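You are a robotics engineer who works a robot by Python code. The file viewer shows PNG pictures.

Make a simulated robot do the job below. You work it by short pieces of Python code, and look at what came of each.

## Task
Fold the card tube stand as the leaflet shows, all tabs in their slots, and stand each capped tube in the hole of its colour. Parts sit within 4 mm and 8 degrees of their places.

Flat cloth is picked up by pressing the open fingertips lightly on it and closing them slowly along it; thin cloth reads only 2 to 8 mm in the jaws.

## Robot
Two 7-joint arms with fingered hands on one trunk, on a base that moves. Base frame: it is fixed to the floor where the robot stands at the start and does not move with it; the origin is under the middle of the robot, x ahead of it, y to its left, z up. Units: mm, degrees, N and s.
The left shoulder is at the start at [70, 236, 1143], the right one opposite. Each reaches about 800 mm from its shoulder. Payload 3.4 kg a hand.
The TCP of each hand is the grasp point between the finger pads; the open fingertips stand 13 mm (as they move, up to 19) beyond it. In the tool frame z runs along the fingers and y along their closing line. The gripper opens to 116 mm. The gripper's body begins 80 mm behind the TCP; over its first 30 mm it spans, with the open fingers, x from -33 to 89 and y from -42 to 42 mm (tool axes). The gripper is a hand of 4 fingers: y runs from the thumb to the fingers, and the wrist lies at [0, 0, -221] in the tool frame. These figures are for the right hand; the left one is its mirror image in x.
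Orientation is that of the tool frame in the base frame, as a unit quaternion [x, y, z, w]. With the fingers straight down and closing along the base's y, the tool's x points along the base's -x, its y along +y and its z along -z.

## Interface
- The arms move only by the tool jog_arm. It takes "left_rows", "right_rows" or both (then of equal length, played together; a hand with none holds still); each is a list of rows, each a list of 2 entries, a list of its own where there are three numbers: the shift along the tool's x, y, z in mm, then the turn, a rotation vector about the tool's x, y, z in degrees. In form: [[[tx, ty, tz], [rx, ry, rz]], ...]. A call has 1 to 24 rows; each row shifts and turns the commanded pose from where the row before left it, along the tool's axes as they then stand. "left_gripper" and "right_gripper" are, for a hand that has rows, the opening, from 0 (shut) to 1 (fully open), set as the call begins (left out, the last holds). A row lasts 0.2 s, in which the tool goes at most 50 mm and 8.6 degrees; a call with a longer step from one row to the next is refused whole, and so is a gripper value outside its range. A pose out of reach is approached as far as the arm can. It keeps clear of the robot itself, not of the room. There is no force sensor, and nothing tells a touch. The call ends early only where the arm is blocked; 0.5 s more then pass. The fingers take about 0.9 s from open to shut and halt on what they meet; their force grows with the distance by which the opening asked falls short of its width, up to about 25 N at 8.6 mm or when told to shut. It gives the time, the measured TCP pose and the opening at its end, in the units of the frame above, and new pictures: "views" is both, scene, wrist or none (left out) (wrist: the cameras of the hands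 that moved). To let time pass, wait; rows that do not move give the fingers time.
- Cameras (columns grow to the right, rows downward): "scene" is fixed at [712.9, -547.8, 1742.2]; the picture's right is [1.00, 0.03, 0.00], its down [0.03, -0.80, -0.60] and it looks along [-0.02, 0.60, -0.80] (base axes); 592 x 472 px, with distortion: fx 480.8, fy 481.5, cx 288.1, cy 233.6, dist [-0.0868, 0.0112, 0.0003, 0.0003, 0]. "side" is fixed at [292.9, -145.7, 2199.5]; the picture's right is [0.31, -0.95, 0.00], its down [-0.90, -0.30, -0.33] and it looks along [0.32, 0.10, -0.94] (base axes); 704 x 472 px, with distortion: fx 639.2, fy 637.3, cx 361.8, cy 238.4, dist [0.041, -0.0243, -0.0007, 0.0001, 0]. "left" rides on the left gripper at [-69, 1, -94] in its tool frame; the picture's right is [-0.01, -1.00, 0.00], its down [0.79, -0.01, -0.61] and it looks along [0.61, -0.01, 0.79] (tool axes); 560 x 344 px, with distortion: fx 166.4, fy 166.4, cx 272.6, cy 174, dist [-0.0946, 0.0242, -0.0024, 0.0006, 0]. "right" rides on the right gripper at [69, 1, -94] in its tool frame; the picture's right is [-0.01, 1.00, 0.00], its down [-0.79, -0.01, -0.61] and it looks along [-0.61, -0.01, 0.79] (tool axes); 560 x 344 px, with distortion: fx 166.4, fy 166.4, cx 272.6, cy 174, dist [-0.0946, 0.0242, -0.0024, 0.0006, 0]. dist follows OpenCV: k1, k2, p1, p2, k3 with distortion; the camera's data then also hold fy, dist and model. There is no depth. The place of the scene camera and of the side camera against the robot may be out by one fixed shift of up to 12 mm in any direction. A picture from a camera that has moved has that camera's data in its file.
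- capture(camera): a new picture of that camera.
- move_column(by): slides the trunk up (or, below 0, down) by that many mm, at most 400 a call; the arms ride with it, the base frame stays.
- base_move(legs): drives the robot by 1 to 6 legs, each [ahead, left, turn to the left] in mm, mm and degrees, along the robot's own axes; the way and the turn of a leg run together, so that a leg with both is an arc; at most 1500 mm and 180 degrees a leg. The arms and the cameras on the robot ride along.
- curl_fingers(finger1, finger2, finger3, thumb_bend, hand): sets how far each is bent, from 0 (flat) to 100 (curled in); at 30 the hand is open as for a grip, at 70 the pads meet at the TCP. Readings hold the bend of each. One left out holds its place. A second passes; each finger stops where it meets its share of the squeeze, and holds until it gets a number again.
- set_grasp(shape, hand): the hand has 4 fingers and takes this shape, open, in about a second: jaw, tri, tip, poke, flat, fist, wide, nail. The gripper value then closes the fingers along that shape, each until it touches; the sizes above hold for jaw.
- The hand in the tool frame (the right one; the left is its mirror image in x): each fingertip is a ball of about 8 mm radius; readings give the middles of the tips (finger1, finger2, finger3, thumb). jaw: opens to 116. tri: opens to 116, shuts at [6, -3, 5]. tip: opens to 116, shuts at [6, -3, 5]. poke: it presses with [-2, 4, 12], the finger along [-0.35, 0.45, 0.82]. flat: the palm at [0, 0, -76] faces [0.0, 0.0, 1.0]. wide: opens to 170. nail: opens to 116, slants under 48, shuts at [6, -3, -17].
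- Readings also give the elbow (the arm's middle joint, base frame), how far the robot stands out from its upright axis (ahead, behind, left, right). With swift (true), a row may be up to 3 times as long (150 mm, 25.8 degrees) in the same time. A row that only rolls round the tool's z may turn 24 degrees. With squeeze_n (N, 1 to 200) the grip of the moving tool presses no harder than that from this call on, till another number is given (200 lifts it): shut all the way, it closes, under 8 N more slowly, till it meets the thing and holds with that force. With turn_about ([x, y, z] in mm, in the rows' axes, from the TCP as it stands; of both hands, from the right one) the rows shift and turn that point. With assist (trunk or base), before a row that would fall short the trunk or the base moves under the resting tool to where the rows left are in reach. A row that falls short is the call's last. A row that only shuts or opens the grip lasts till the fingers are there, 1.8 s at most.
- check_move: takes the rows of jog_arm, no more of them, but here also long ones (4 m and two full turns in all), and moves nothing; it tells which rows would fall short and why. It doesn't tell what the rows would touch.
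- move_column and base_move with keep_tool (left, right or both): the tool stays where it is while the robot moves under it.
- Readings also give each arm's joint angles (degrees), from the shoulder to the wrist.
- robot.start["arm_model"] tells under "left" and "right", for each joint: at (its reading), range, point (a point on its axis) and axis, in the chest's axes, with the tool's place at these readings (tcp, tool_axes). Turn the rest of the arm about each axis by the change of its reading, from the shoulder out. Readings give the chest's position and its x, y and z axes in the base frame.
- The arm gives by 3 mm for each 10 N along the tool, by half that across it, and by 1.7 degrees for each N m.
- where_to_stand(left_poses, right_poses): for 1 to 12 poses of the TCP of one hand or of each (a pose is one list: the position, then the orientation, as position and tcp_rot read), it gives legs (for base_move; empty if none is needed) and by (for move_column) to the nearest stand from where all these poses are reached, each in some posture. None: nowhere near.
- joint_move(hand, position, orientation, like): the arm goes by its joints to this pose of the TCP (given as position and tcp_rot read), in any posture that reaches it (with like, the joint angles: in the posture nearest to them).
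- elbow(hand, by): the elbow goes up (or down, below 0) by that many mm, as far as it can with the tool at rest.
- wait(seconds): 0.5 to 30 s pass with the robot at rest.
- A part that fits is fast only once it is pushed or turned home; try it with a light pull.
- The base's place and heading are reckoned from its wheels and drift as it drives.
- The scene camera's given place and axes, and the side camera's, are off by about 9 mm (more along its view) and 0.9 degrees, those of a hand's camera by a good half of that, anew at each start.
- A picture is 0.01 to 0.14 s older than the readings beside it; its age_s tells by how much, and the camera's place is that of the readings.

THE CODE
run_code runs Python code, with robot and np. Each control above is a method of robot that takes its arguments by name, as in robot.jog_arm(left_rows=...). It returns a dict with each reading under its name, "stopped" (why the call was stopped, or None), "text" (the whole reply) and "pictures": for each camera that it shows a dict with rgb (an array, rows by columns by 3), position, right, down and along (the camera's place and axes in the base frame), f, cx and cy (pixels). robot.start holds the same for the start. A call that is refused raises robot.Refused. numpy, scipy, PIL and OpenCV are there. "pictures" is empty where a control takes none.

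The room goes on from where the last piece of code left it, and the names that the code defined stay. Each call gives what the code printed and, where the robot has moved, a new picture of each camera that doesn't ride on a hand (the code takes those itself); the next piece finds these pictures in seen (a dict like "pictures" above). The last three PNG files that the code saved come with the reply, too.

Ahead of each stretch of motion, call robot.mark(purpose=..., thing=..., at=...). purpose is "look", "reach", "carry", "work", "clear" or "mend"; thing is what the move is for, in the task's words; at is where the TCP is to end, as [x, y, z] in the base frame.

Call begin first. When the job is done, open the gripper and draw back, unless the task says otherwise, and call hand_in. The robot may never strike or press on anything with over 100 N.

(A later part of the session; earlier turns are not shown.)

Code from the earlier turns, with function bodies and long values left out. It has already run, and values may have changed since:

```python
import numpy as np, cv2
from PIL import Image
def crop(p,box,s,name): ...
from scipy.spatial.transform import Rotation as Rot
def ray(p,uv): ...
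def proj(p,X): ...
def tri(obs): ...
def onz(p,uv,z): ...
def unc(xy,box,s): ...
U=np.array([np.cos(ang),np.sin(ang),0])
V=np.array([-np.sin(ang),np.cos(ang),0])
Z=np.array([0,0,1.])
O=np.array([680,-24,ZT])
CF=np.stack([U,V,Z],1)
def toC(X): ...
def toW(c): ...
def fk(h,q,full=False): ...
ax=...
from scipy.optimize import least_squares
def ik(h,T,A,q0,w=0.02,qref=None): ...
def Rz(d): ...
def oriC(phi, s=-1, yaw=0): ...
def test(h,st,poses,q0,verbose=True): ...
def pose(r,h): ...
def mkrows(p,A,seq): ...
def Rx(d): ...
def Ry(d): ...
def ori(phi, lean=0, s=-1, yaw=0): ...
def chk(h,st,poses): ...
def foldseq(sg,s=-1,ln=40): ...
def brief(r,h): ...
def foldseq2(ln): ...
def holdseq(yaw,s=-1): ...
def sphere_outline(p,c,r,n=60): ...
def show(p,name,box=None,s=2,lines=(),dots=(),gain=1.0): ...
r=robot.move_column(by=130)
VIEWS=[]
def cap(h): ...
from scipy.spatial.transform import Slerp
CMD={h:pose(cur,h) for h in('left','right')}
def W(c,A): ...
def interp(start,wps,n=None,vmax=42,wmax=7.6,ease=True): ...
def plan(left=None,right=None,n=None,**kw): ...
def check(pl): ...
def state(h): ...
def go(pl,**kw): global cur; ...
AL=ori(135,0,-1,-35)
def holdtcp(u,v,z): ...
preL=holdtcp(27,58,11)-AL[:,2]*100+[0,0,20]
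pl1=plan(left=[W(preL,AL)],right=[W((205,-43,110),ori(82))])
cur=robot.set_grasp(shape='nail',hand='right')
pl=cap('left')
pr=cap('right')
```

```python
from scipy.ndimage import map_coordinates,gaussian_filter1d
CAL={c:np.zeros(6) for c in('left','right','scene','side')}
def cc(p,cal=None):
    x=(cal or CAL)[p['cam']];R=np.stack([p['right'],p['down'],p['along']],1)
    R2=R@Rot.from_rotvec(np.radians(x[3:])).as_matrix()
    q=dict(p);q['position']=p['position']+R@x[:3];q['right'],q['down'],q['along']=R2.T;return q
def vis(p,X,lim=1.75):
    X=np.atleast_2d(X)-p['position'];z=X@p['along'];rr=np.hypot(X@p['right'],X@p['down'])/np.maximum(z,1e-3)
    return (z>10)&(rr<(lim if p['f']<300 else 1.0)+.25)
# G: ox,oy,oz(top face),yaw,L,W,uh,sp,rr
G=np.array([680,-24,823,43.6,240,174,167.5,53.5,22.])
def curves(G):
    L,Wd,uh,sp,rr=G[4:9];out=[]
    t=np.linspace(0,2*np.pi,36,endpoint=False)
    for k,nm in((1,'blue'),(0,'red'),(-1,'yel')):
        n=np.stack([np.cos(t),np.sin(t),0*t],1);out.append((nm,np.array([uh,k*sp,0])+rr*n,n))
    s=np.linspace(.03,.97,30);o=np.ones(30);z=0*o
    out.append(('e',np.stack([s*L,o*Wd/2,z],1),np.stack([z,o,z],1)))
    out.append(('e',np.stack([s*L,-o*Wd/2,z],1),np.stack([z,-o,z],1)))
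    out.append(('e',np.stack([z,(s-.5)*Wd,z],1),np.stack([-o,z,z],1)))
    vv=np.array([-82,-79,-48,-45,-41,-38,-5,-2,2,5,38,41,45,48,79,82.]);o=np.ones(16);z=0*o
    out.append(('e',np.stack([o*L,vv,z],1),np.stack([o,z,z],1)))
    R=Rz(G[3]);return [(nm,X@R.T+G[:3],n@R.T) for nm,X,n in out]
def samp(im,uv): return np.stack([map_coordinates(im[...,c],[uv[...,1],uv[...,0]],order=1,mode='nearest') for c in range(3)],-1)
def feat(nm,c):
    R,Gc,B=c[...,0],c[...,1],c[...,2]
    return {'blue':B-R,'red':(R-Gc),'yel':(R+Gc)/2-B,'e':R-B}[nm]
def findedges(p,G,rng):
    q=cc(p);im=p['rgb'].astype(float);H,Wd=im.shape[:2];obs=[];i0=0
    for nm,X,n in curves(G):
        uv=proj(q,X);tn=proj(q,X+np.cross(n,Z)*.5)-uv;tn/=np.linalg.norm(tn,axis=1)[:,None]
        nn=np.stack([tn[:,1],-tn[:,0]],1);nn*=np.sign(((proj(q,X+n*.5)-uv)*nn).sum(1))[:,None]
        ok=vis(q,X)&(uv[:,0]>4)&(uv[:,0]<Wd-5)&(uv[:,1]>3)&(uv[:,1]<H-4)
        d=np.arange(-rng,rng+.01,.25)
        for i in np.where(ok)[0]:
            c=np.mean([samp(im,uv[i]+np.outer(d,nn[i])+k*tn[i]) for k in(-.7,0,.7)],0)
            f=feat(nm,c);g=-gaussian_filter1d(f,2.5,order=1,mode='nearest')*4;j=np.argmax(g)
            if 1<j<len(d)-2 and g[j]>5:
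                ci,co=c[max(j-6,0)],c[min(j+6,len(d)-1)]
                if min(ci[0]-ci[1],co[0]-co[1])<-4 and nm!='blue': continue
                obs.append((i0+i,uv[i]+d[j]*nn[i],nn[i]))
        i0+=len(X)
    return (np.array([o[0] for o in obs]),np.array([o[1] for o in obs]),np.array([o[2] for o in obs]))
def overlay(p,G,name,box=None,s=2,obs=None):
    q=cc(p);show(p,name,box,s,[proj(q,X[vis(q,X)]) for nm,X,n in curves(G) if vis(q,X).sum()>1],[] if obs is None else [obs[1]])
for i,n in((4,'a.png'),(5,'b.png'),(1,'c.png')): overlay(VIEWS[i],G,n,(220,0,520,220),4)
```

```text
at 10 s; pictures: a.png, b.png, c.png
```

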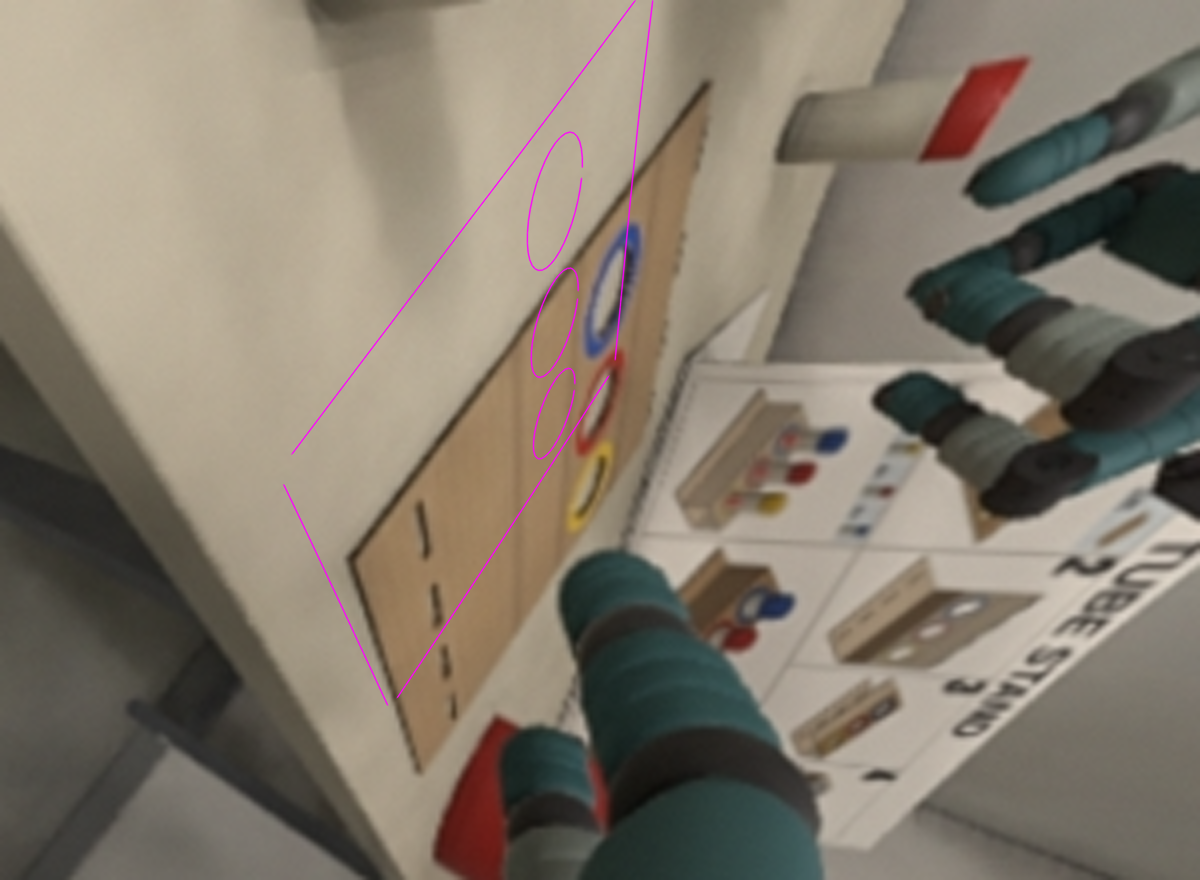

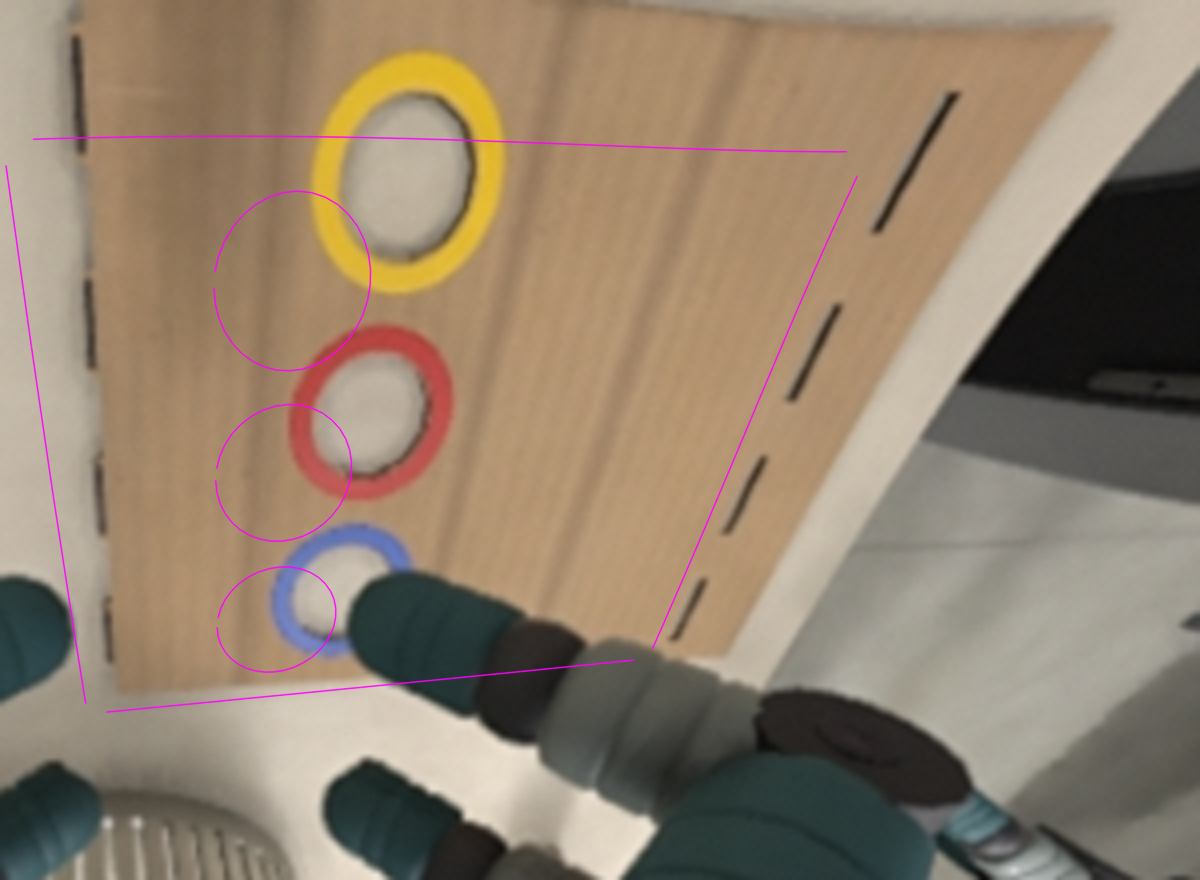

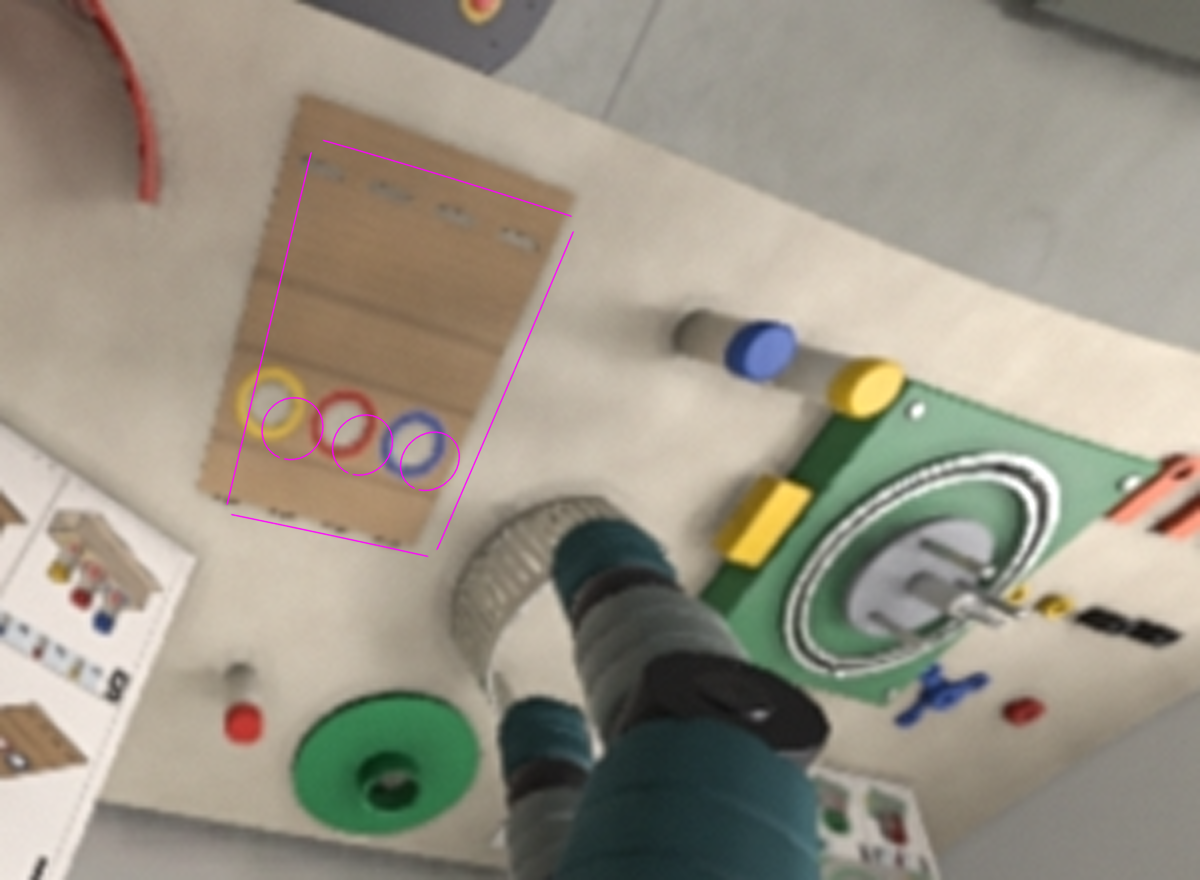

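```python
b4=((220,0,520,220),4);b2=((0,0),2)
man={4:(b4,{'NL':(354,559),'NR':(420,773),'FL':(709,86),'blue':(612,289),'red':(600,403),'yel':(590,488)}),
5:(b4,{'NL':(728,654),'NR':(1112,26),'FL':(118,692),'red':(371,415),'yel':(407,178)}),
1:(b4,{'NL':(575,192),'NR':(303,94),'FL':(420,545),'FR':(198,490),'blue':(412,444),'red':(343,424),'yel':(270,403)}),
0:(b2,{'NL':(687,255),'NR':(790,290),'FL':(811,28),'FR':(947,88),'blue':(789,125),'red':(827,142),'yel':(863,159)})}
def kp(G):
    L,Wd,uh,sp=G[4:8];d={'NL':(0,Wd/2),'NR':(0,-Wd/2),'FL':(L,Wd/2),'FR':(L,-Wd/2),'blue':(uh,sp),'red':(uh,0),'yel':(uh,-sp)}
    return {k:G[:3]+Rz(G[3])@np.array([*v,0]) for k,v in d.items()}
G0=G.copy();SG=np.array([100,100,100,10,5,4,4,2,2]);SC=np.array([3,3,3,.35,.35,.35])
def f(x):
    g=x[:9];cal={'left':x[9:15],'right':x[15:21]};k=kp(g);res=[]
    for i,(b,d) in man.items():
        q=cc(VIEWS[i],cal)
        for nm,uv in d.items(): res+=list((proj(q,k[nm])[0]-unc(uv,*b))/.6)
    return np.r_[res,(g-G0)/SG,x[9:15]/SC,x[15:21]/SC]
s=least_squares(f,np.r_[G,np.zeros(12)]);print(s.x,np.sqrt(np.mean(s.fun**2)));print(np.sqrt(np.diag(np.linalg.inv(s.jac.T@s.jac))))
G=s.x[:9].copy();CAL['left']=s.x[9:15].copy();CAL['right']=s.x[15:21].copy()
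def bundle(ids,rng=2,extra=None):
    global G
    obs={i:findedges(VIEWS[i],G,rng) for i in ids}
    def f(x):
        g=x[:9];cal={'left':x[9:15],'right':x[15:21]};X=np.vstack([c[1] for c in curves(g)]);res=[]
        for i,(ix,uv,nn) in obs.items():
            e=((proj(cc(VIEWS[i],cal),X[ix])-uv)*nn).sum(1)/.6
            res+=list(e/np.sqrt(np.sqrt(1+e**2)))
        if extra: res+=list(extra(cal))
        return np.r_[res,(g-G0)/SG,x[9:15]/SC,x[15:21]/SC]
    s=least_squares(f,np.r_[G,CAL['left'],CAL['right']]);print(s.x,np.sqrt(np.mean(s.fun**2)));print(np.sqrt(np.diag(np.linalg.inv(s.jac.T@s.jac))))
    G=s.x[:9].copy();CAL['left']=s.x[9:15].copy();CAL['right']=s.x[15:21].copy();return obs
obs=bundle([0,1,4,5],2.5);obs=bundle([0,1,4,5],2)
for i,n in((4,'a.png'),(5,'b.png')): overlay(VIEWS[i],G,n,(220,0,520,220),4,obs[i])
ims=[]
for i in(0,1,5):
    p=VIEWS[i];t,A=p['tcp'];ims.append(show(p,None,(140,120,420,230),4,[sphere_outline(cc(p),t+A@f,8) for f in p['tips']],gain=1.4))
Image.fromarray(np.vstack(ims)).save('c.png')
```

```text
[682.26 -43.71 849.98  41.01 232.65 169.19 162.86  52.85  22.     0.09  -0.05   3.15   0.06   0.1   -0.21   0.6    0.9    2.26   0.2    0.01   0.18] 0.6969346464619058
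[0.97 1.11 1.5  0.2  1.25 1.06 0.92 0.49 2.   1.87 1.4  1.82 0.19 0.18 0.16 1.56 1.15 1.76 0.19 0.2  0.21]
[683.12 -42.83 852.38  41.11 231.69 169.51 161.54  52.08  22.58   2.96  -0.27   4.36   0.09   0.19  -0.38   0.46   1.68   1.84   0.14   0.23   0.05] 0.5575593530867101
[0.48 0.51 0.7  0.12 0.52 0.42 0.38 0.16 0.08 0.88 0.73 1.17 0.09 0.1  0.08 0.8  0.52 0.91 0.1  0.11 0.13]
[683.11 -42.74 852.62  41.09 231.6  169.45 161.46  52.06  22.61   3.2   -0.08   4.21   0.09   0.18  -0.4    0.49   1.76   1.7    0.14   0.22   0.07] 0.5153027588573603
[0.48 0.51 0.7  0.12 0.52 0.42 0.38 0.16 0.08 0.87 0.73 1.17 0.09 0.1  0.08 0.8  0.52 0.91 0.1  0.11 0.13]
at 10 s; pictures: a.png, b.png, c.png
```

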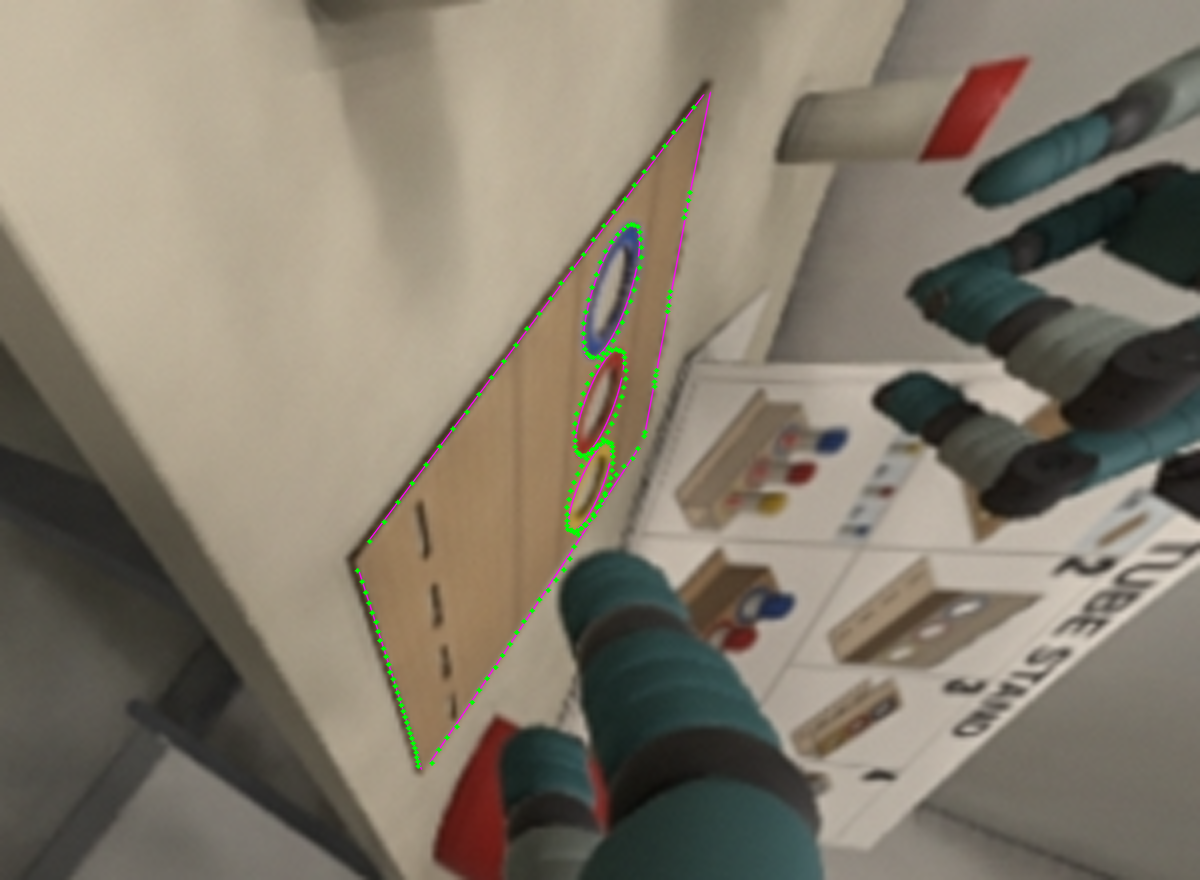

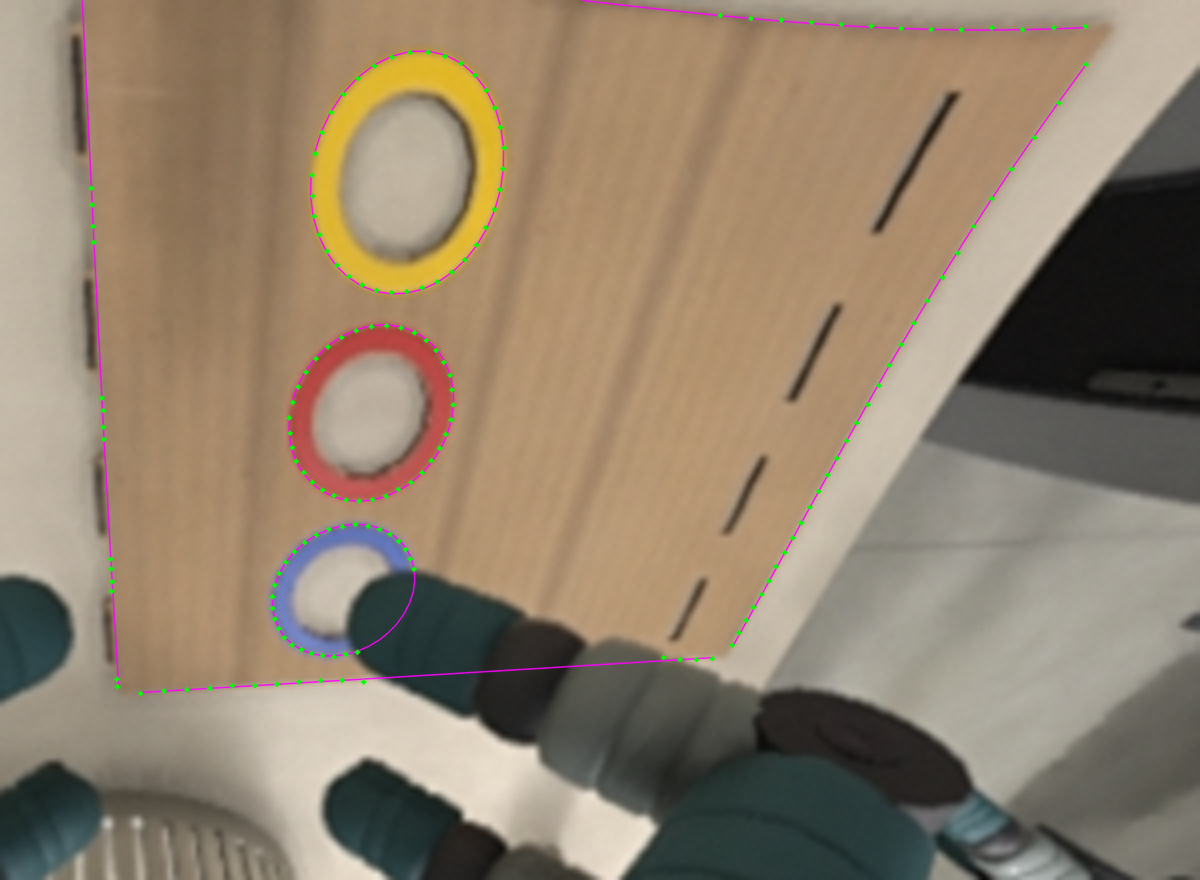

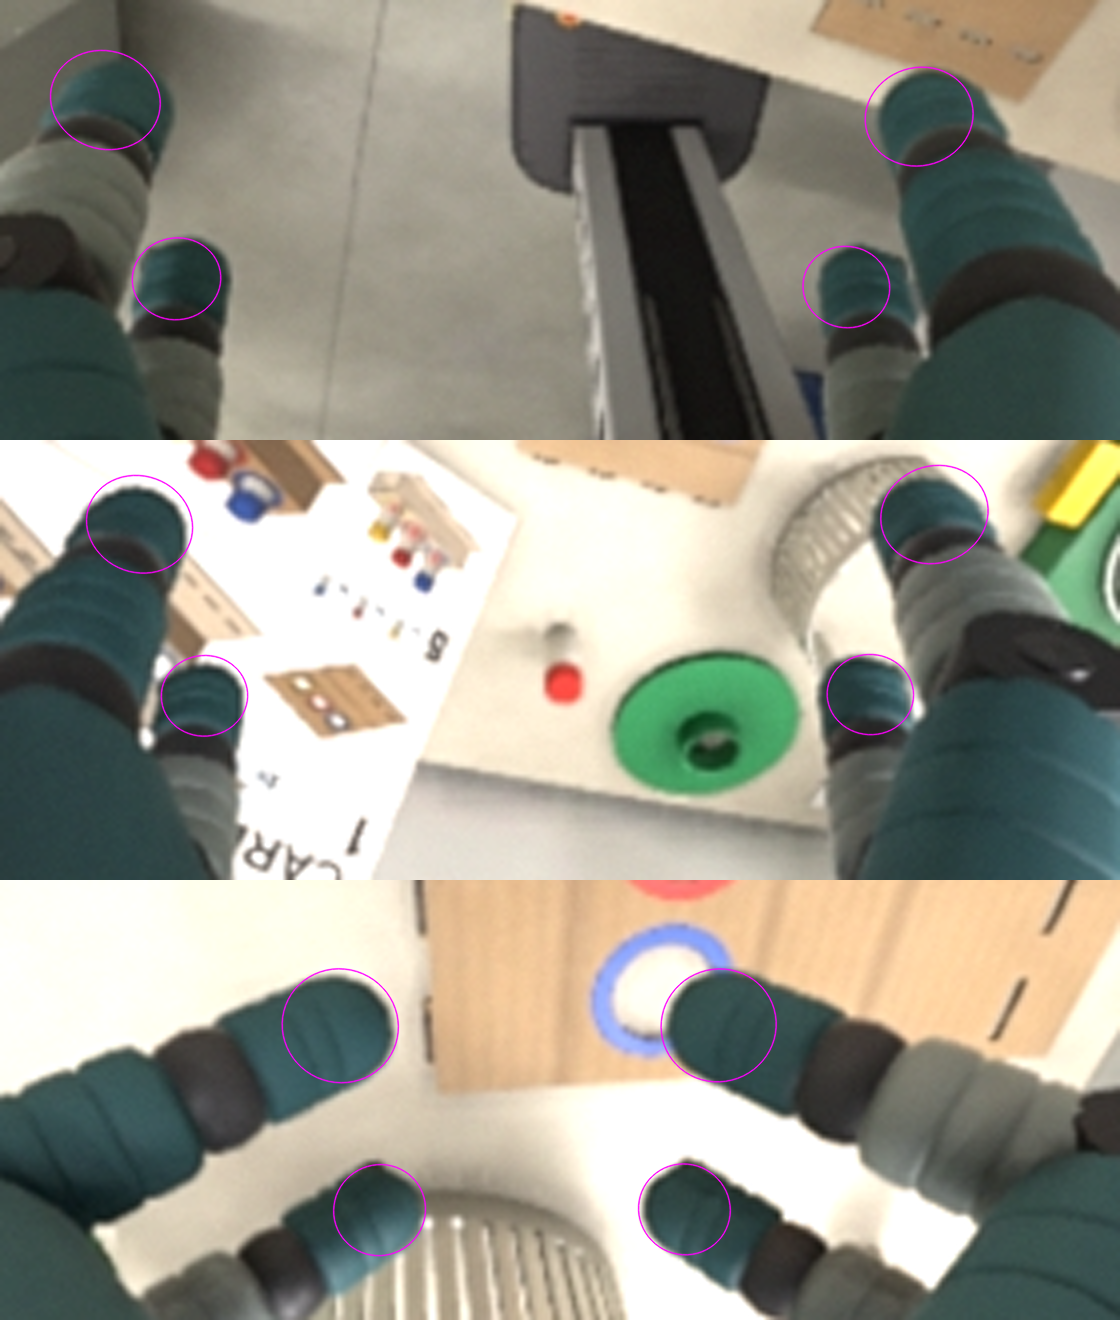

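```python
bt=((140,120),4)
tipobs=[(0,0,(125,104)),(0,3,(927,114)),(0,1,(191,276)),(0,2,(856,284)),(5,3,(340,148)),(5,0,(719,143)),(5,2,(384,328)),(5,1,(685,328))]
def extra(cal):
    res=[]
    for i,k,uv in tipobs:
        p=VIEWS[i];t,A=p['tcp'];res+=list((proj(cc(p,cal),t+A@p['tips'][k])[0]-unc(uv,*bt))/.5)
    return res
obs=bundle([0,1,4,5],2,extra);print(np.array(extra(CAL))*.5)
def setframe(o,yaw):
    global O,U,V,CF
    O=np.array(o,float);CF=Rz(yaw);U,V=CF[:,0],CF[:,1]
setframe(G[:3],G[3])   # z=0 is now the card's top face
def rect(p,ur,vr,z=0,s=4):
    uu,vv=np.meshgrid(np.arange(ur[0],ur[1],1/s),np.arange(vr[1],vr[0],-1/s))
    X=O+np.stack([uu,vv,0*uu+z],-1).reshape(-1,3)@CF.T
    uv=proj(cc(p),X).reshape(*uu.shape,2).astype(np.float32)
    im=cv2.remap(p['rgb'],uv[...,0],uv[...,1],cv2.INTER_CUBIC).copy()
    for a in range(int(np.ceil(ur[0]/10))*10,int(ur[1]),10):
        x=int((a-ur[0])*s);cv2.line(im,(x,0),(x,12),(0,0,255),1)
        if a%20==0: cv2.putText(im,str(a),(x-10,26),0,.45,(0,0,255))
    for a in range(int(np.ceil(vr[0]/10))*10,int(vr[1]),10):
        y=int((vr[1]-a)*s);cv2.line(im,(0,y),(12,y),(0,0,255),1)
        if a%20==0: cv2.putText(im,str(a),(14,y+4),0,.45,(0,0,255))
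    return im
im=rect(VIEWS[5],(-50,250),(-100,100),s=5);Image.fromarray(im).save('a.png')
import matplotlib;matplotlib.use('Agg');import matplotlib.pyplot as plt
fig,ax=plt.subplots(2,1,figsize=(14,7))
uu=np.arange(-50,250,.2)
for v0 in(-63,-52,-42):
    ax[0].plot(uu,np.mean([im[int((100-v)*5),:,:].mean(1) for v in(v0-2,v0,v0+2)],0))
ax[0].set_xticks(range(-50,250,10));ax[0].grid()
vv=np.arange(100,-100,-.2)
for u0 in(29,161.5,233): ax[1].plot(vv,im[:,int((u0+50)*5)].mean(1))
ax[1].set_xticks(range(-100,100,10));ax[1].grid();plt.tight_layout();plt.savefig('b.png')
print(toC(onz(cc(VIEWS[4]),(205,30),O[2]-3)),toC(onz(cc(VIEWS[4]),(266,130),O[2]-3)))
for h in CMD: state(h)
```

```text
[681.9  -43.49 851.36  41.   233.1  170.5  162.49  52.35  22.75   0.93   0.02   3.07   0.06   0.15  -0.28   0.35   2.02   1.81   0.31   0.18   0.16] 0.5373382099274459
[0.29 0.25 0.19 0.1  0.26 0.27 0.19 0.11 0.06 0.25 0.23 0.3  0.06 0.06 0.05 0.23 0.19 0.39 0.06 0.07 0.1 ]
[-0.28 -0.74 -0.14  0.5   0.12  0.42 -0.54  0.06  0.49 -0.49 -0.07  0.51 -0.79  0.53  0.02  0.23]
Traceback (most recent call last):
  File "code17", line 27, in <module>
    import matplotlib;matplotlib.use('Agg');import matplotlib.pyplot as plt
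    ^^^^^^^^^^^^^^^^^
ModuleNotFoundError: No module named 'matplotlib'
at 10 s; pictures: a.png
```

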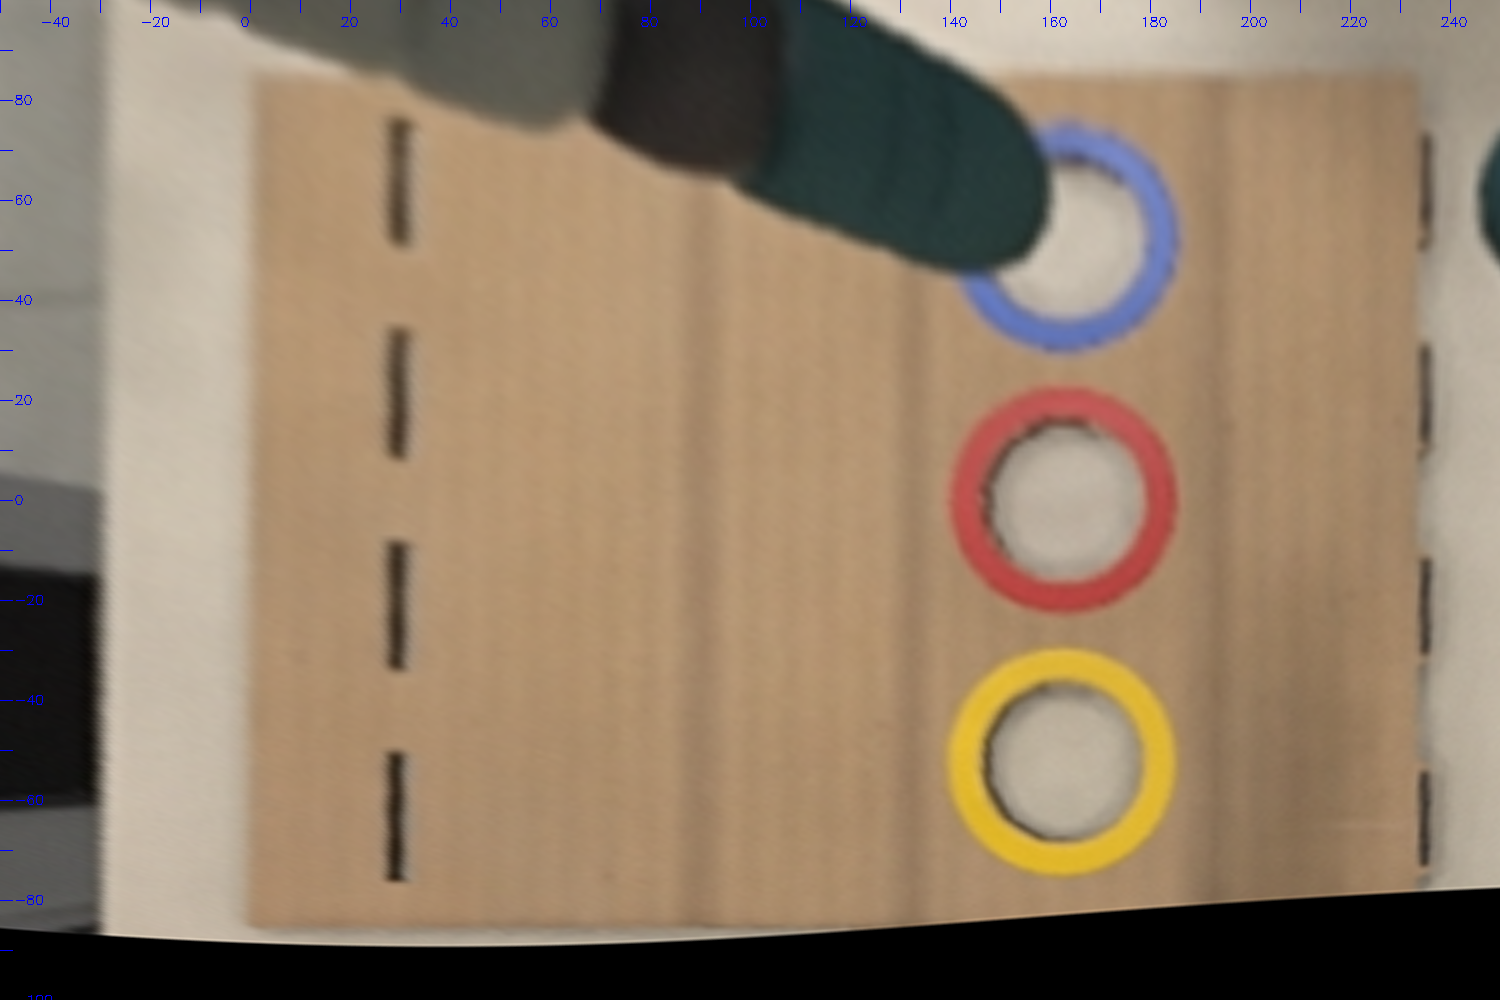

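```python
def state(h):
    t,A=pose(cur,h);c,B=CMD[h]
    print(h,'tcpC',toC(t),'meas-cmd(C)',(t-c)@CF,'rot(tool)',np.degrees(Rot.from_matrix(B.T@A).as_rotvec()),'open',cur[h+'_opening'],'q',np.round(cur[h+'_joint angles']))
    print('   tipsC',[toC(t+A@np.array(f)).round(1).tolist() for f in cur[h+'_fingertips']],'bend',cur[h+'_bend'])
for h in CMD: state(h)
print('edge',toC(onz(cc(VIEWS[4]),(205,30),O[2]-2.5)),toC(onz(cc(VIEWS[4]),(266,130),O[2]-2.5)))
print('robot',toC([*cur['robot x, y, heading'][:2],1274]),cur['robot x, y, heading'][2]-G[3])
def chk2(h,poses): return brief(robot.check_move(**{h+'_rows':mkrows(*CMD[h],[W(*p) for p in poses])}),h)
for el,yaw in((45,-35),(45,-40),(50,-38),(50,-42),(40,-38)):
    A=ori(180-el,0,-1,yaw);print(el,yaw,chk2('left',[(np.array([25,58,z])-A@np.array([0,-66,5.]),A) for z in(25,8,0)]))
C1,HB,HT,HF=90.3,42.,60.2,40.6
def chain(t1,t2,t3):
    a=np.radians(np.cumsum([t1,t2,t3]));d=np.stack([np.cos(a),0*a,np.sin(a)],1)
    p1=np.array([C1,0,-1.25]);p2=p1+HB*d[0];p3=p2+HT*d[1];return p1,p2,p3,p3+HF*d[2],d
def pinch(t1,t2,t3,ln=45,v=0,dd=21):
    p1,p2,p3,p4,d=chain(t1,t2,t3);A=ori(t1+t2+t3,-ln);return p3+dd*d[2]+[0,v,0]-A[:,2]*5,A
for ln in(35,40,45):
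    print(ln,chk2('right',[((212,-21,-5),ori(80)),((180,-21,75),ori(85,-5)),((100,-10,140),ori(90,-20)),pinch(90,0,0,ln),pinch(90,25,0,ln),pinch(90,50,0,ln),pinch(90,50,25,ln),pinch(90,50,45,ln),pinch(90,50,60,ln),pinch(90,50,70,ln),((0,-20,120),ori(150,-ln)),((60,0,60),ori(70,-20)),((60,0,15),ori(90,0))]))
```

```text
left tcpC [-65.48 142.78  27.04] meas-cmd(C) [ 0.91  2.87 -0.18] rot(tool) [0.03 0.2  0.35] open 116.0 q [ -32.   41.  -28.  136. -164.   42.   -3.]
   tipsC [[-91.2, 182.4, -23.6], [-112.1, 150.5, -22.5], [-34.0, 99.7, 70.0], [-13.2, 131.2, 70.6]] bend [30.0, 30.0, 30.0, 30.0]
right tcpC [216.25  24.39  79.94] meas-cmd(C) [ 0.11 -0.85  1.3 ] rot(tool) [-0.22  0.01  0.25] open 42.5 q [ 78.  18. -93.  61. -90.  83.  55.]
   tipsC [[192.8, 4.7, 98.1], [191.0, 42.5, 97.9], [244.4, 44.2, 90.4], [245.8, 6.1, 91.2]] bend [59.0, 59.0, 59.0, 48.0]
edge [-36.84 215.35  -2.5 ] [-37.38 141.7   -2.5 ]
robot [-337.39  -10.4   422.64] 15.196444244364017
45 -35 ok
45 -40 ok
50 -38 ok
50 -42 ok
40 -38 ok
35 6, 7, 8, 9, 11, 12, 13:joint 4, 5 at it
40 12, 13:joint 4 at its e
45 12, 13:joint 4 at its e
at 10 s; pictures: scene, side
```

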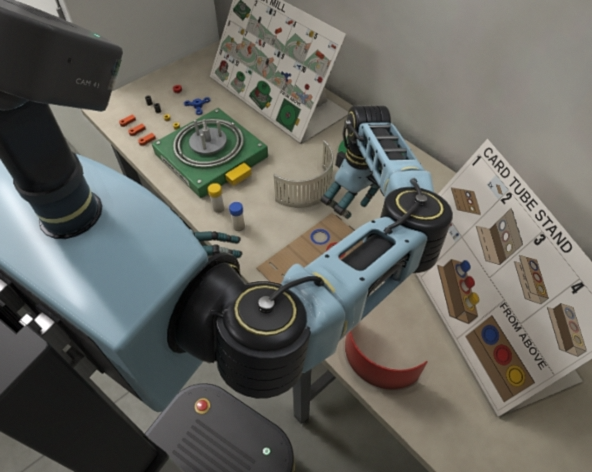

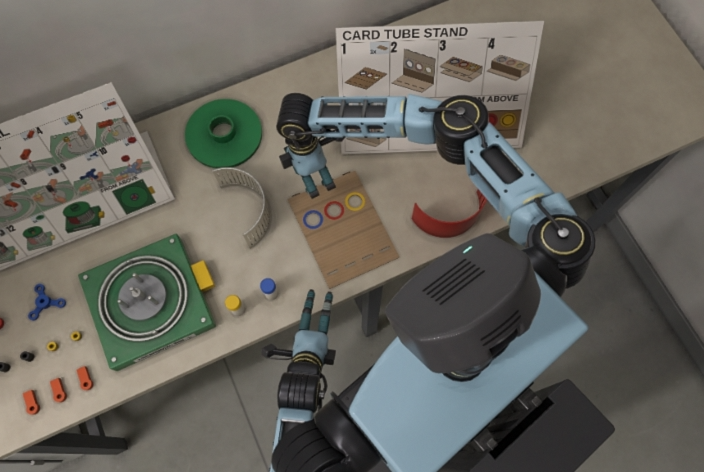

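```python
AL=ori(135,0,-1,-38)
def holdtcp(u,v,z): return np.array([u,v,z])-AL@np.array([0,-66,4.8])
def nail(u,z,phi=85,v=-21,ln=0):
    A=ori(phi,-ln);return np.array([u,v,z])-A@np.array([0,-27,-14.8]),A
robot.mark(purpose='reach',thing='card: base strip (left hand) and far edge (right hand)',at=toW(nail(251,11)[0]).tolist())
go(plan(left=[W(holdtcp(25,58,16)-AL[:,2]*20,AL),W(holdtcp(25,58,12),AL)],right=[W(*nail(251,35)),W(*nail(251,11))],vmax=25))
print(cur['chest position'])
pl=cap('left');pr=cap('right')
overlay(pl,G,'a.png');overlay(pr,G,'b.png')
```

```text
left tcpC [-12.82  91.03 -29.96] meas-cmd(C) [1.63 2.21 1.32] rot(tool) [0.01 0.01 0.19] open 116.0 q [ -15.   29.  -40.  116. -161.   41.  -11.]
   tipsC [[-34.7, 132.9, -80.5], [-58.6, 103.1, -79.5], [14.5, 45.1, 12.9], [38.2, 74.6, 13.6]] bend [30.0, 30.0, 30.0, 30.0]
right tcpC [221.68 -22.87   0.04] meas-cmd(C) [-1.13 -1.87  1.43] rot(tool) [-0.28  0.02 -0.02] open 42.5 q [ 70.  24. -96.  61. -95.  73.  54.]
   tipsC [[196.5, -41.6, 16.9], [196.3, -3.8, 16.7], [250.0, -4.3, 12.0], [249.9, -42.4, 12.7]] bend [59.0, 59.0, 59.0, 48.0]
[440.2, -270.3, 1274.9]
at 13 s; pictures: scene, side, a.png, b.png
```

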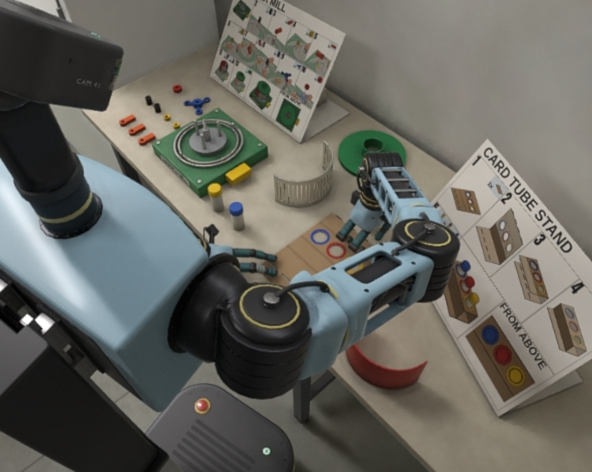

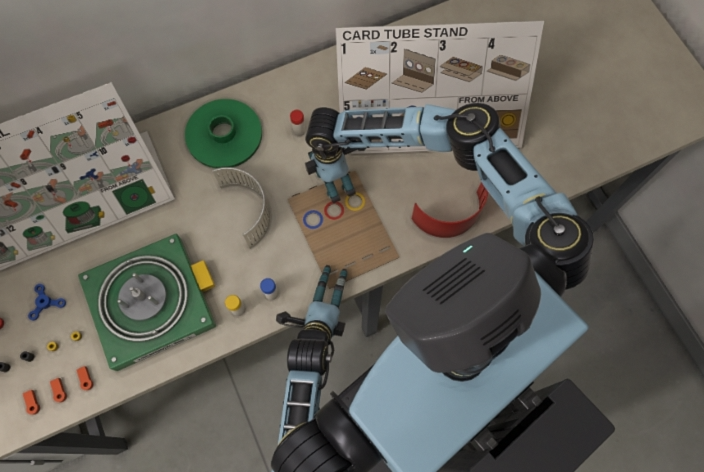

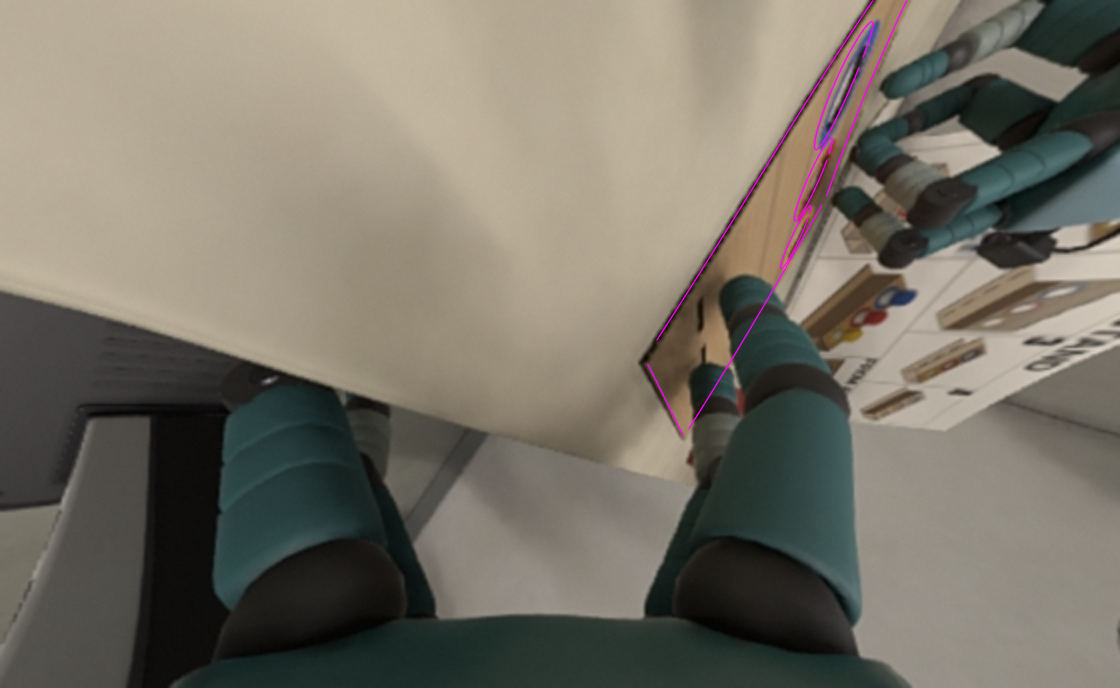

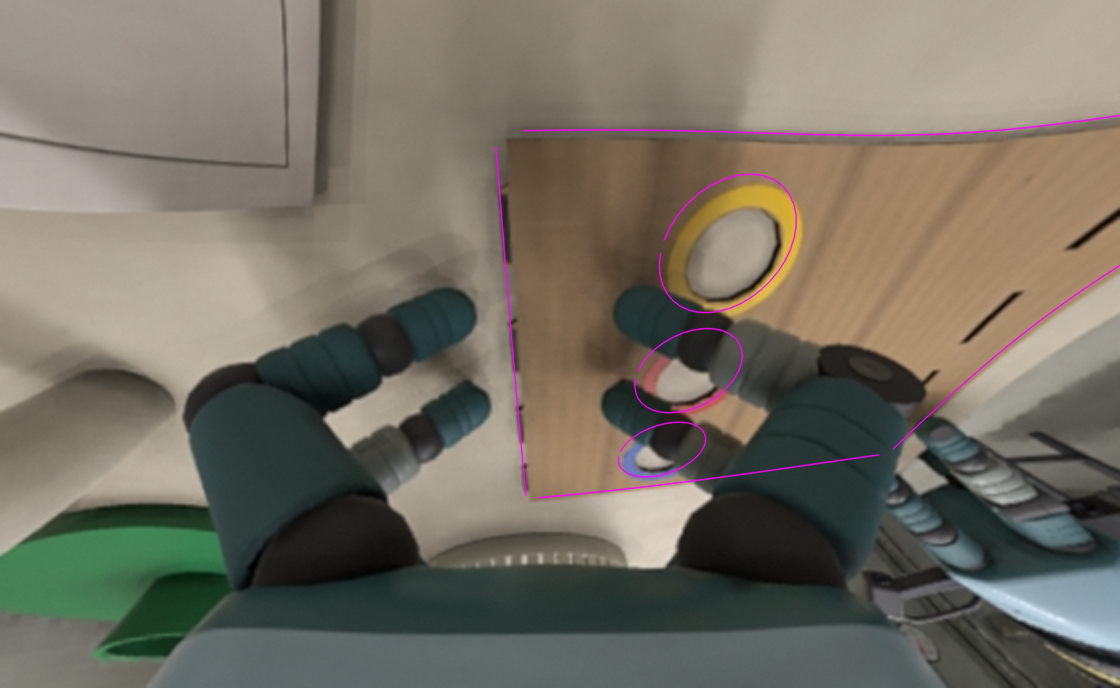

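```python
def cc(p,cal=None,dv=None):
    x=(cal or CAL)[p['cam']]+(p.get('dv',0) if dv is None else dv);R=np.stack([p['right'],p['down'],p['along']],1)
    R2=R@Rot.from_rotvec(np.radians(x[3:])).as_matrix()
    q=dict(p);q['position']=p['position']+R@x[:3];q['right'],q['down'],q['along']=R2.T;return q
SV=np.array([.7,.7,.7,.12,.12,.12])
def bundle2(ids,rngs):
    global G
    obs={i:findedges(VIEWS[i],G,rg) for i,rg in zip(ids,rngs)}
    def f(x):
        g=x[:9];cal={'left':x[9:15],'right':x[15:21]};X=np.vstack([c[1] for c in curves(g)]);res=[];dv=x[21:].reshape(-1,6)
        for k,(i,(ix,uv,nn)) in enumerate(obs.items()):
            e=((proj(cc(VIEWS[i],cal,dv[k]),X[ix])-uv)*nn).sum(1)/.6
            res+=list(e/np.sqrt(np.sqrt(1+e**2)))
        for i,k,uv in tipobs:
            p=VIEWS[i];t,A=p['tcp'];res+=list((proj(cc(p,cal,np.zeros(6)),t+A@p['tips'][k])[0]-unc(uv,*bt))/.5)
        return np.r_[res,(g-G0)/SG,x[9:15]/SC,x[15:21]/SC,(dv/SV).ravel()]
    s=least_squares(f,np.r_[G,CAL['left'],CAL['right'],np.ravel([VIEWS[i].get('dv',np.zeros(6)) for i in ids])])
    G=s.x[:9].copy();CAL['left']=s.x[9:15].copy();CAL['right']=s.x[15:21].copy()
    print(G,CAL['left'],CAL['right'],np.sqrt(np.mean(s.fun**2)))
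    for k,i in enumerate(ids): VIEWS[i]['dv']=s.x[21+6*k:27+6*k].copy();print(i,VIEWS[i]['cam'],VIEWS[i]['dv'],len(obs[i][0]))
    return obs
obs=bundle2([0,1,4,5,6,7],[2,2,2,2,2,7]);obs=bundle2([0,1,4,5,6,7],[2,2,2,2,2,2.5])
print('shift of card frame',toC(G[:3]),G[3])
overlay(VIEWS[7],G,'a.png',(180,40,560,280),3,obs[7])
overlay(VIEWS[6],G,'b.png',(280,0,500,260),4,obs[6])
```

```text
[680.23 -42.85 852.37  40.82 232.44 169.82 162.07  51.97  22.59] [ 1.15 -0.12  3.08 -0.    0.02 -0.19] [0.3  1.86 1.62 0.18 0.2  0.32] 0.6171964204249974
0 left [-0.07  0.07 -0.15 -0.01  0.   -0.04] 194
1 right [ 0.13 -0.09 -0.84  0.13  0.08  0.01] 214
4 left [ 0.41 -0.27 -0.13 -0.    0.06  0.01] 209
5 right [ 1.33  0.1   0.97 -0.12  0.01  0.03] 172
6 left [ 0.32 -0.56  0.19  0.06  0.01 -0.03] 149
7 right [-0.96 -0.69 -0.16  0.07 -0.01 -0.04] 133
[680.2  -42.81 852.49  40.85 232.28 169.9  162.    51.98  22.6 ] [ 1.25 -0.19  3.1  -0.03 -0.01 -0.22] [0.23 1.79 1.68 0.14 0.24 0.3 ] 0.5460822575777877
0 left [-0.13  0.08 -0.26 -0.    0.02 -0.01] 194
1 right [ 0.09 -0.13 -0.92  0.15  0.07  0.02] 214
4 left [ 0.4  -0.21 -0.31  0.01  0.09  0.03] 209
5 right [ 1.41  0.25  0.91 -0.11  0.01  0.02] 172
6 left [ 0.51 -0.83  0.58  0.04 -0.03 -0.09] 168
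7 right [-0.78 -0.76  0.07  0.03  0.01 -0.05] 126
shift of card frame [-0.84  1.63  1.14] 40.85218533689185
at 13 s; pictures: a.png, b.png
```

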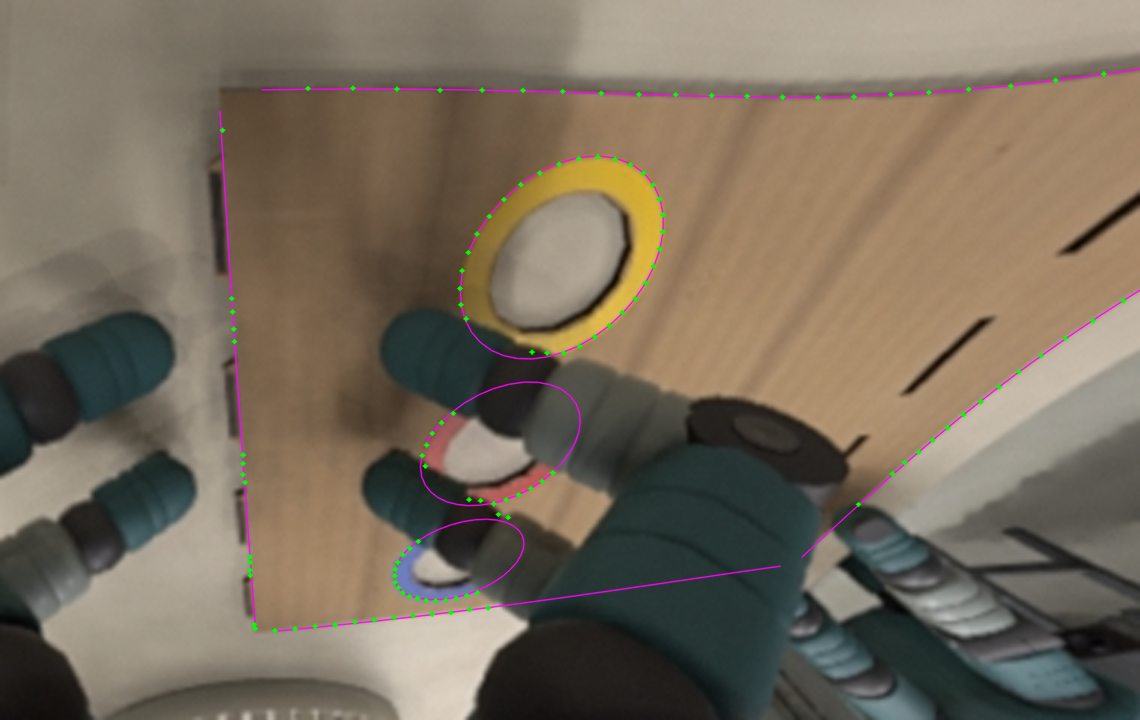

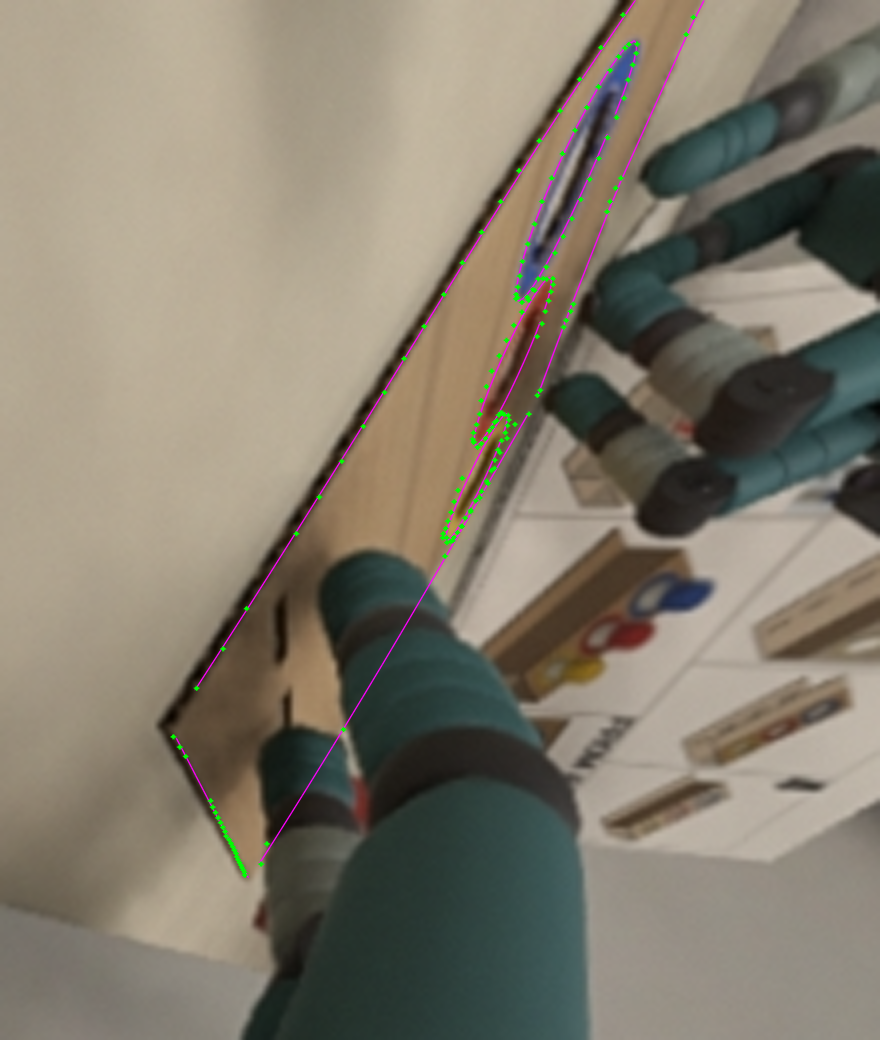

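```python
setframe(G[:3],G[3]);C1,HB,HT,HF=90.,42.,60.,40.
def sync(*hs):
    for h in hs: CMD[h]=pose(cur,h)
def rel(h,d): return (CMD[h][0]+CF@np.array(d,float),CMD[h][1])
sync('left','right')
for h in CMD: state(h)
robot.mark(purpose='work',thing='card: hold the base down, nails behind the far edge',at=rel('right',(-2,2,-7))[0].tolist())
go(plan(left=[rel('left',(0,0,-8))],right=[rel('right',(-2,2,-7))],n=4))
print(cur['left_fingertips'],cur['right_fingertips'])
pr=cap('right');pl=cap('left')
overlay(pr,G,'a.png',(80,40,460,280),3);overlay(pl,G,'b.png',(280,0,500,260),4)
```

```text
left tcpC [-12.21  89.37 -31.09] meas-cmd(C) [0. 0. 0.] rot(tool) [0. 0. 0.] open 116.0 q [ -15.   29.  -40.  116. -161.   41.  -11.]
   tipsC [[-34.3, 131.2, -81.7], [-58.0, 101.3, -80.6], [15.3, 43.6, 11.8], [38.9, 73.1, 12.4]] bend [30.0, 30.0, 30.0, 30.0]
right tcpC [222.59 -23.91  -1.09] meas-cmd(C) [0. 0. 0.] rot(tool) [0. 0. 0.] open 42.5 q [ 70.  24. -96.  61. -95.  73.  54.]
   tipsC [[197.5, -42.7, 15.8], [197.2, -4.9, 15.6], [250.9, -5.2, 10.8], [250.8, -43.3, 11.6]] bend [59.0, 59.0, 59.0, 48.0]
left tcpC [-13.55  89.2  -38.49] meas-cmd(C) [-1.33 -0.17  0.6 ] rot(tool) [ 0.43 -0.19 -0.28] open 116.1 q [ -15.   29.  -40.  115. -161.   39.  -12.]
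   tipsC [[-35.6, 130.6, -89.4], [-59.1, 100.6, -88.3], [15.2, 42.6, 7.3], [37.9, 73.1, 6.5]] bend [30.0, 30.0, 28.0, 27.0]
right tcpC [222.61 -22.21  -6.59] meas-cmd(C) [ 2.02 -0.3   1.5 ] rot(tool) [0.51 0.01 0.11] open 42.4 q [ 70.  23. -96.  60. -96.  72.  54.]
   tipsC [[197.3, -40.9, 10.1], [197.1, -3.1, 9.9], [250.8, -3.6, 5.6], [250.7, -41.7, 6.3]] bend [59.0, 59.0, 60.0, 48.0]
[[-19.3, 66.3, 5.3], [18.9, 65.7, 4.3], [19.3, -68.6, 4.3], [-18.7, -67.5, 4.5]] [[18.7, 26.6, -14.5], [-19.1, 26.8, -14.3], [-18.6, -27.1, -14.5], [19.5, -26.9, -15.2]]
at 14 s; pictures: scene, side, a.png, b.png
```

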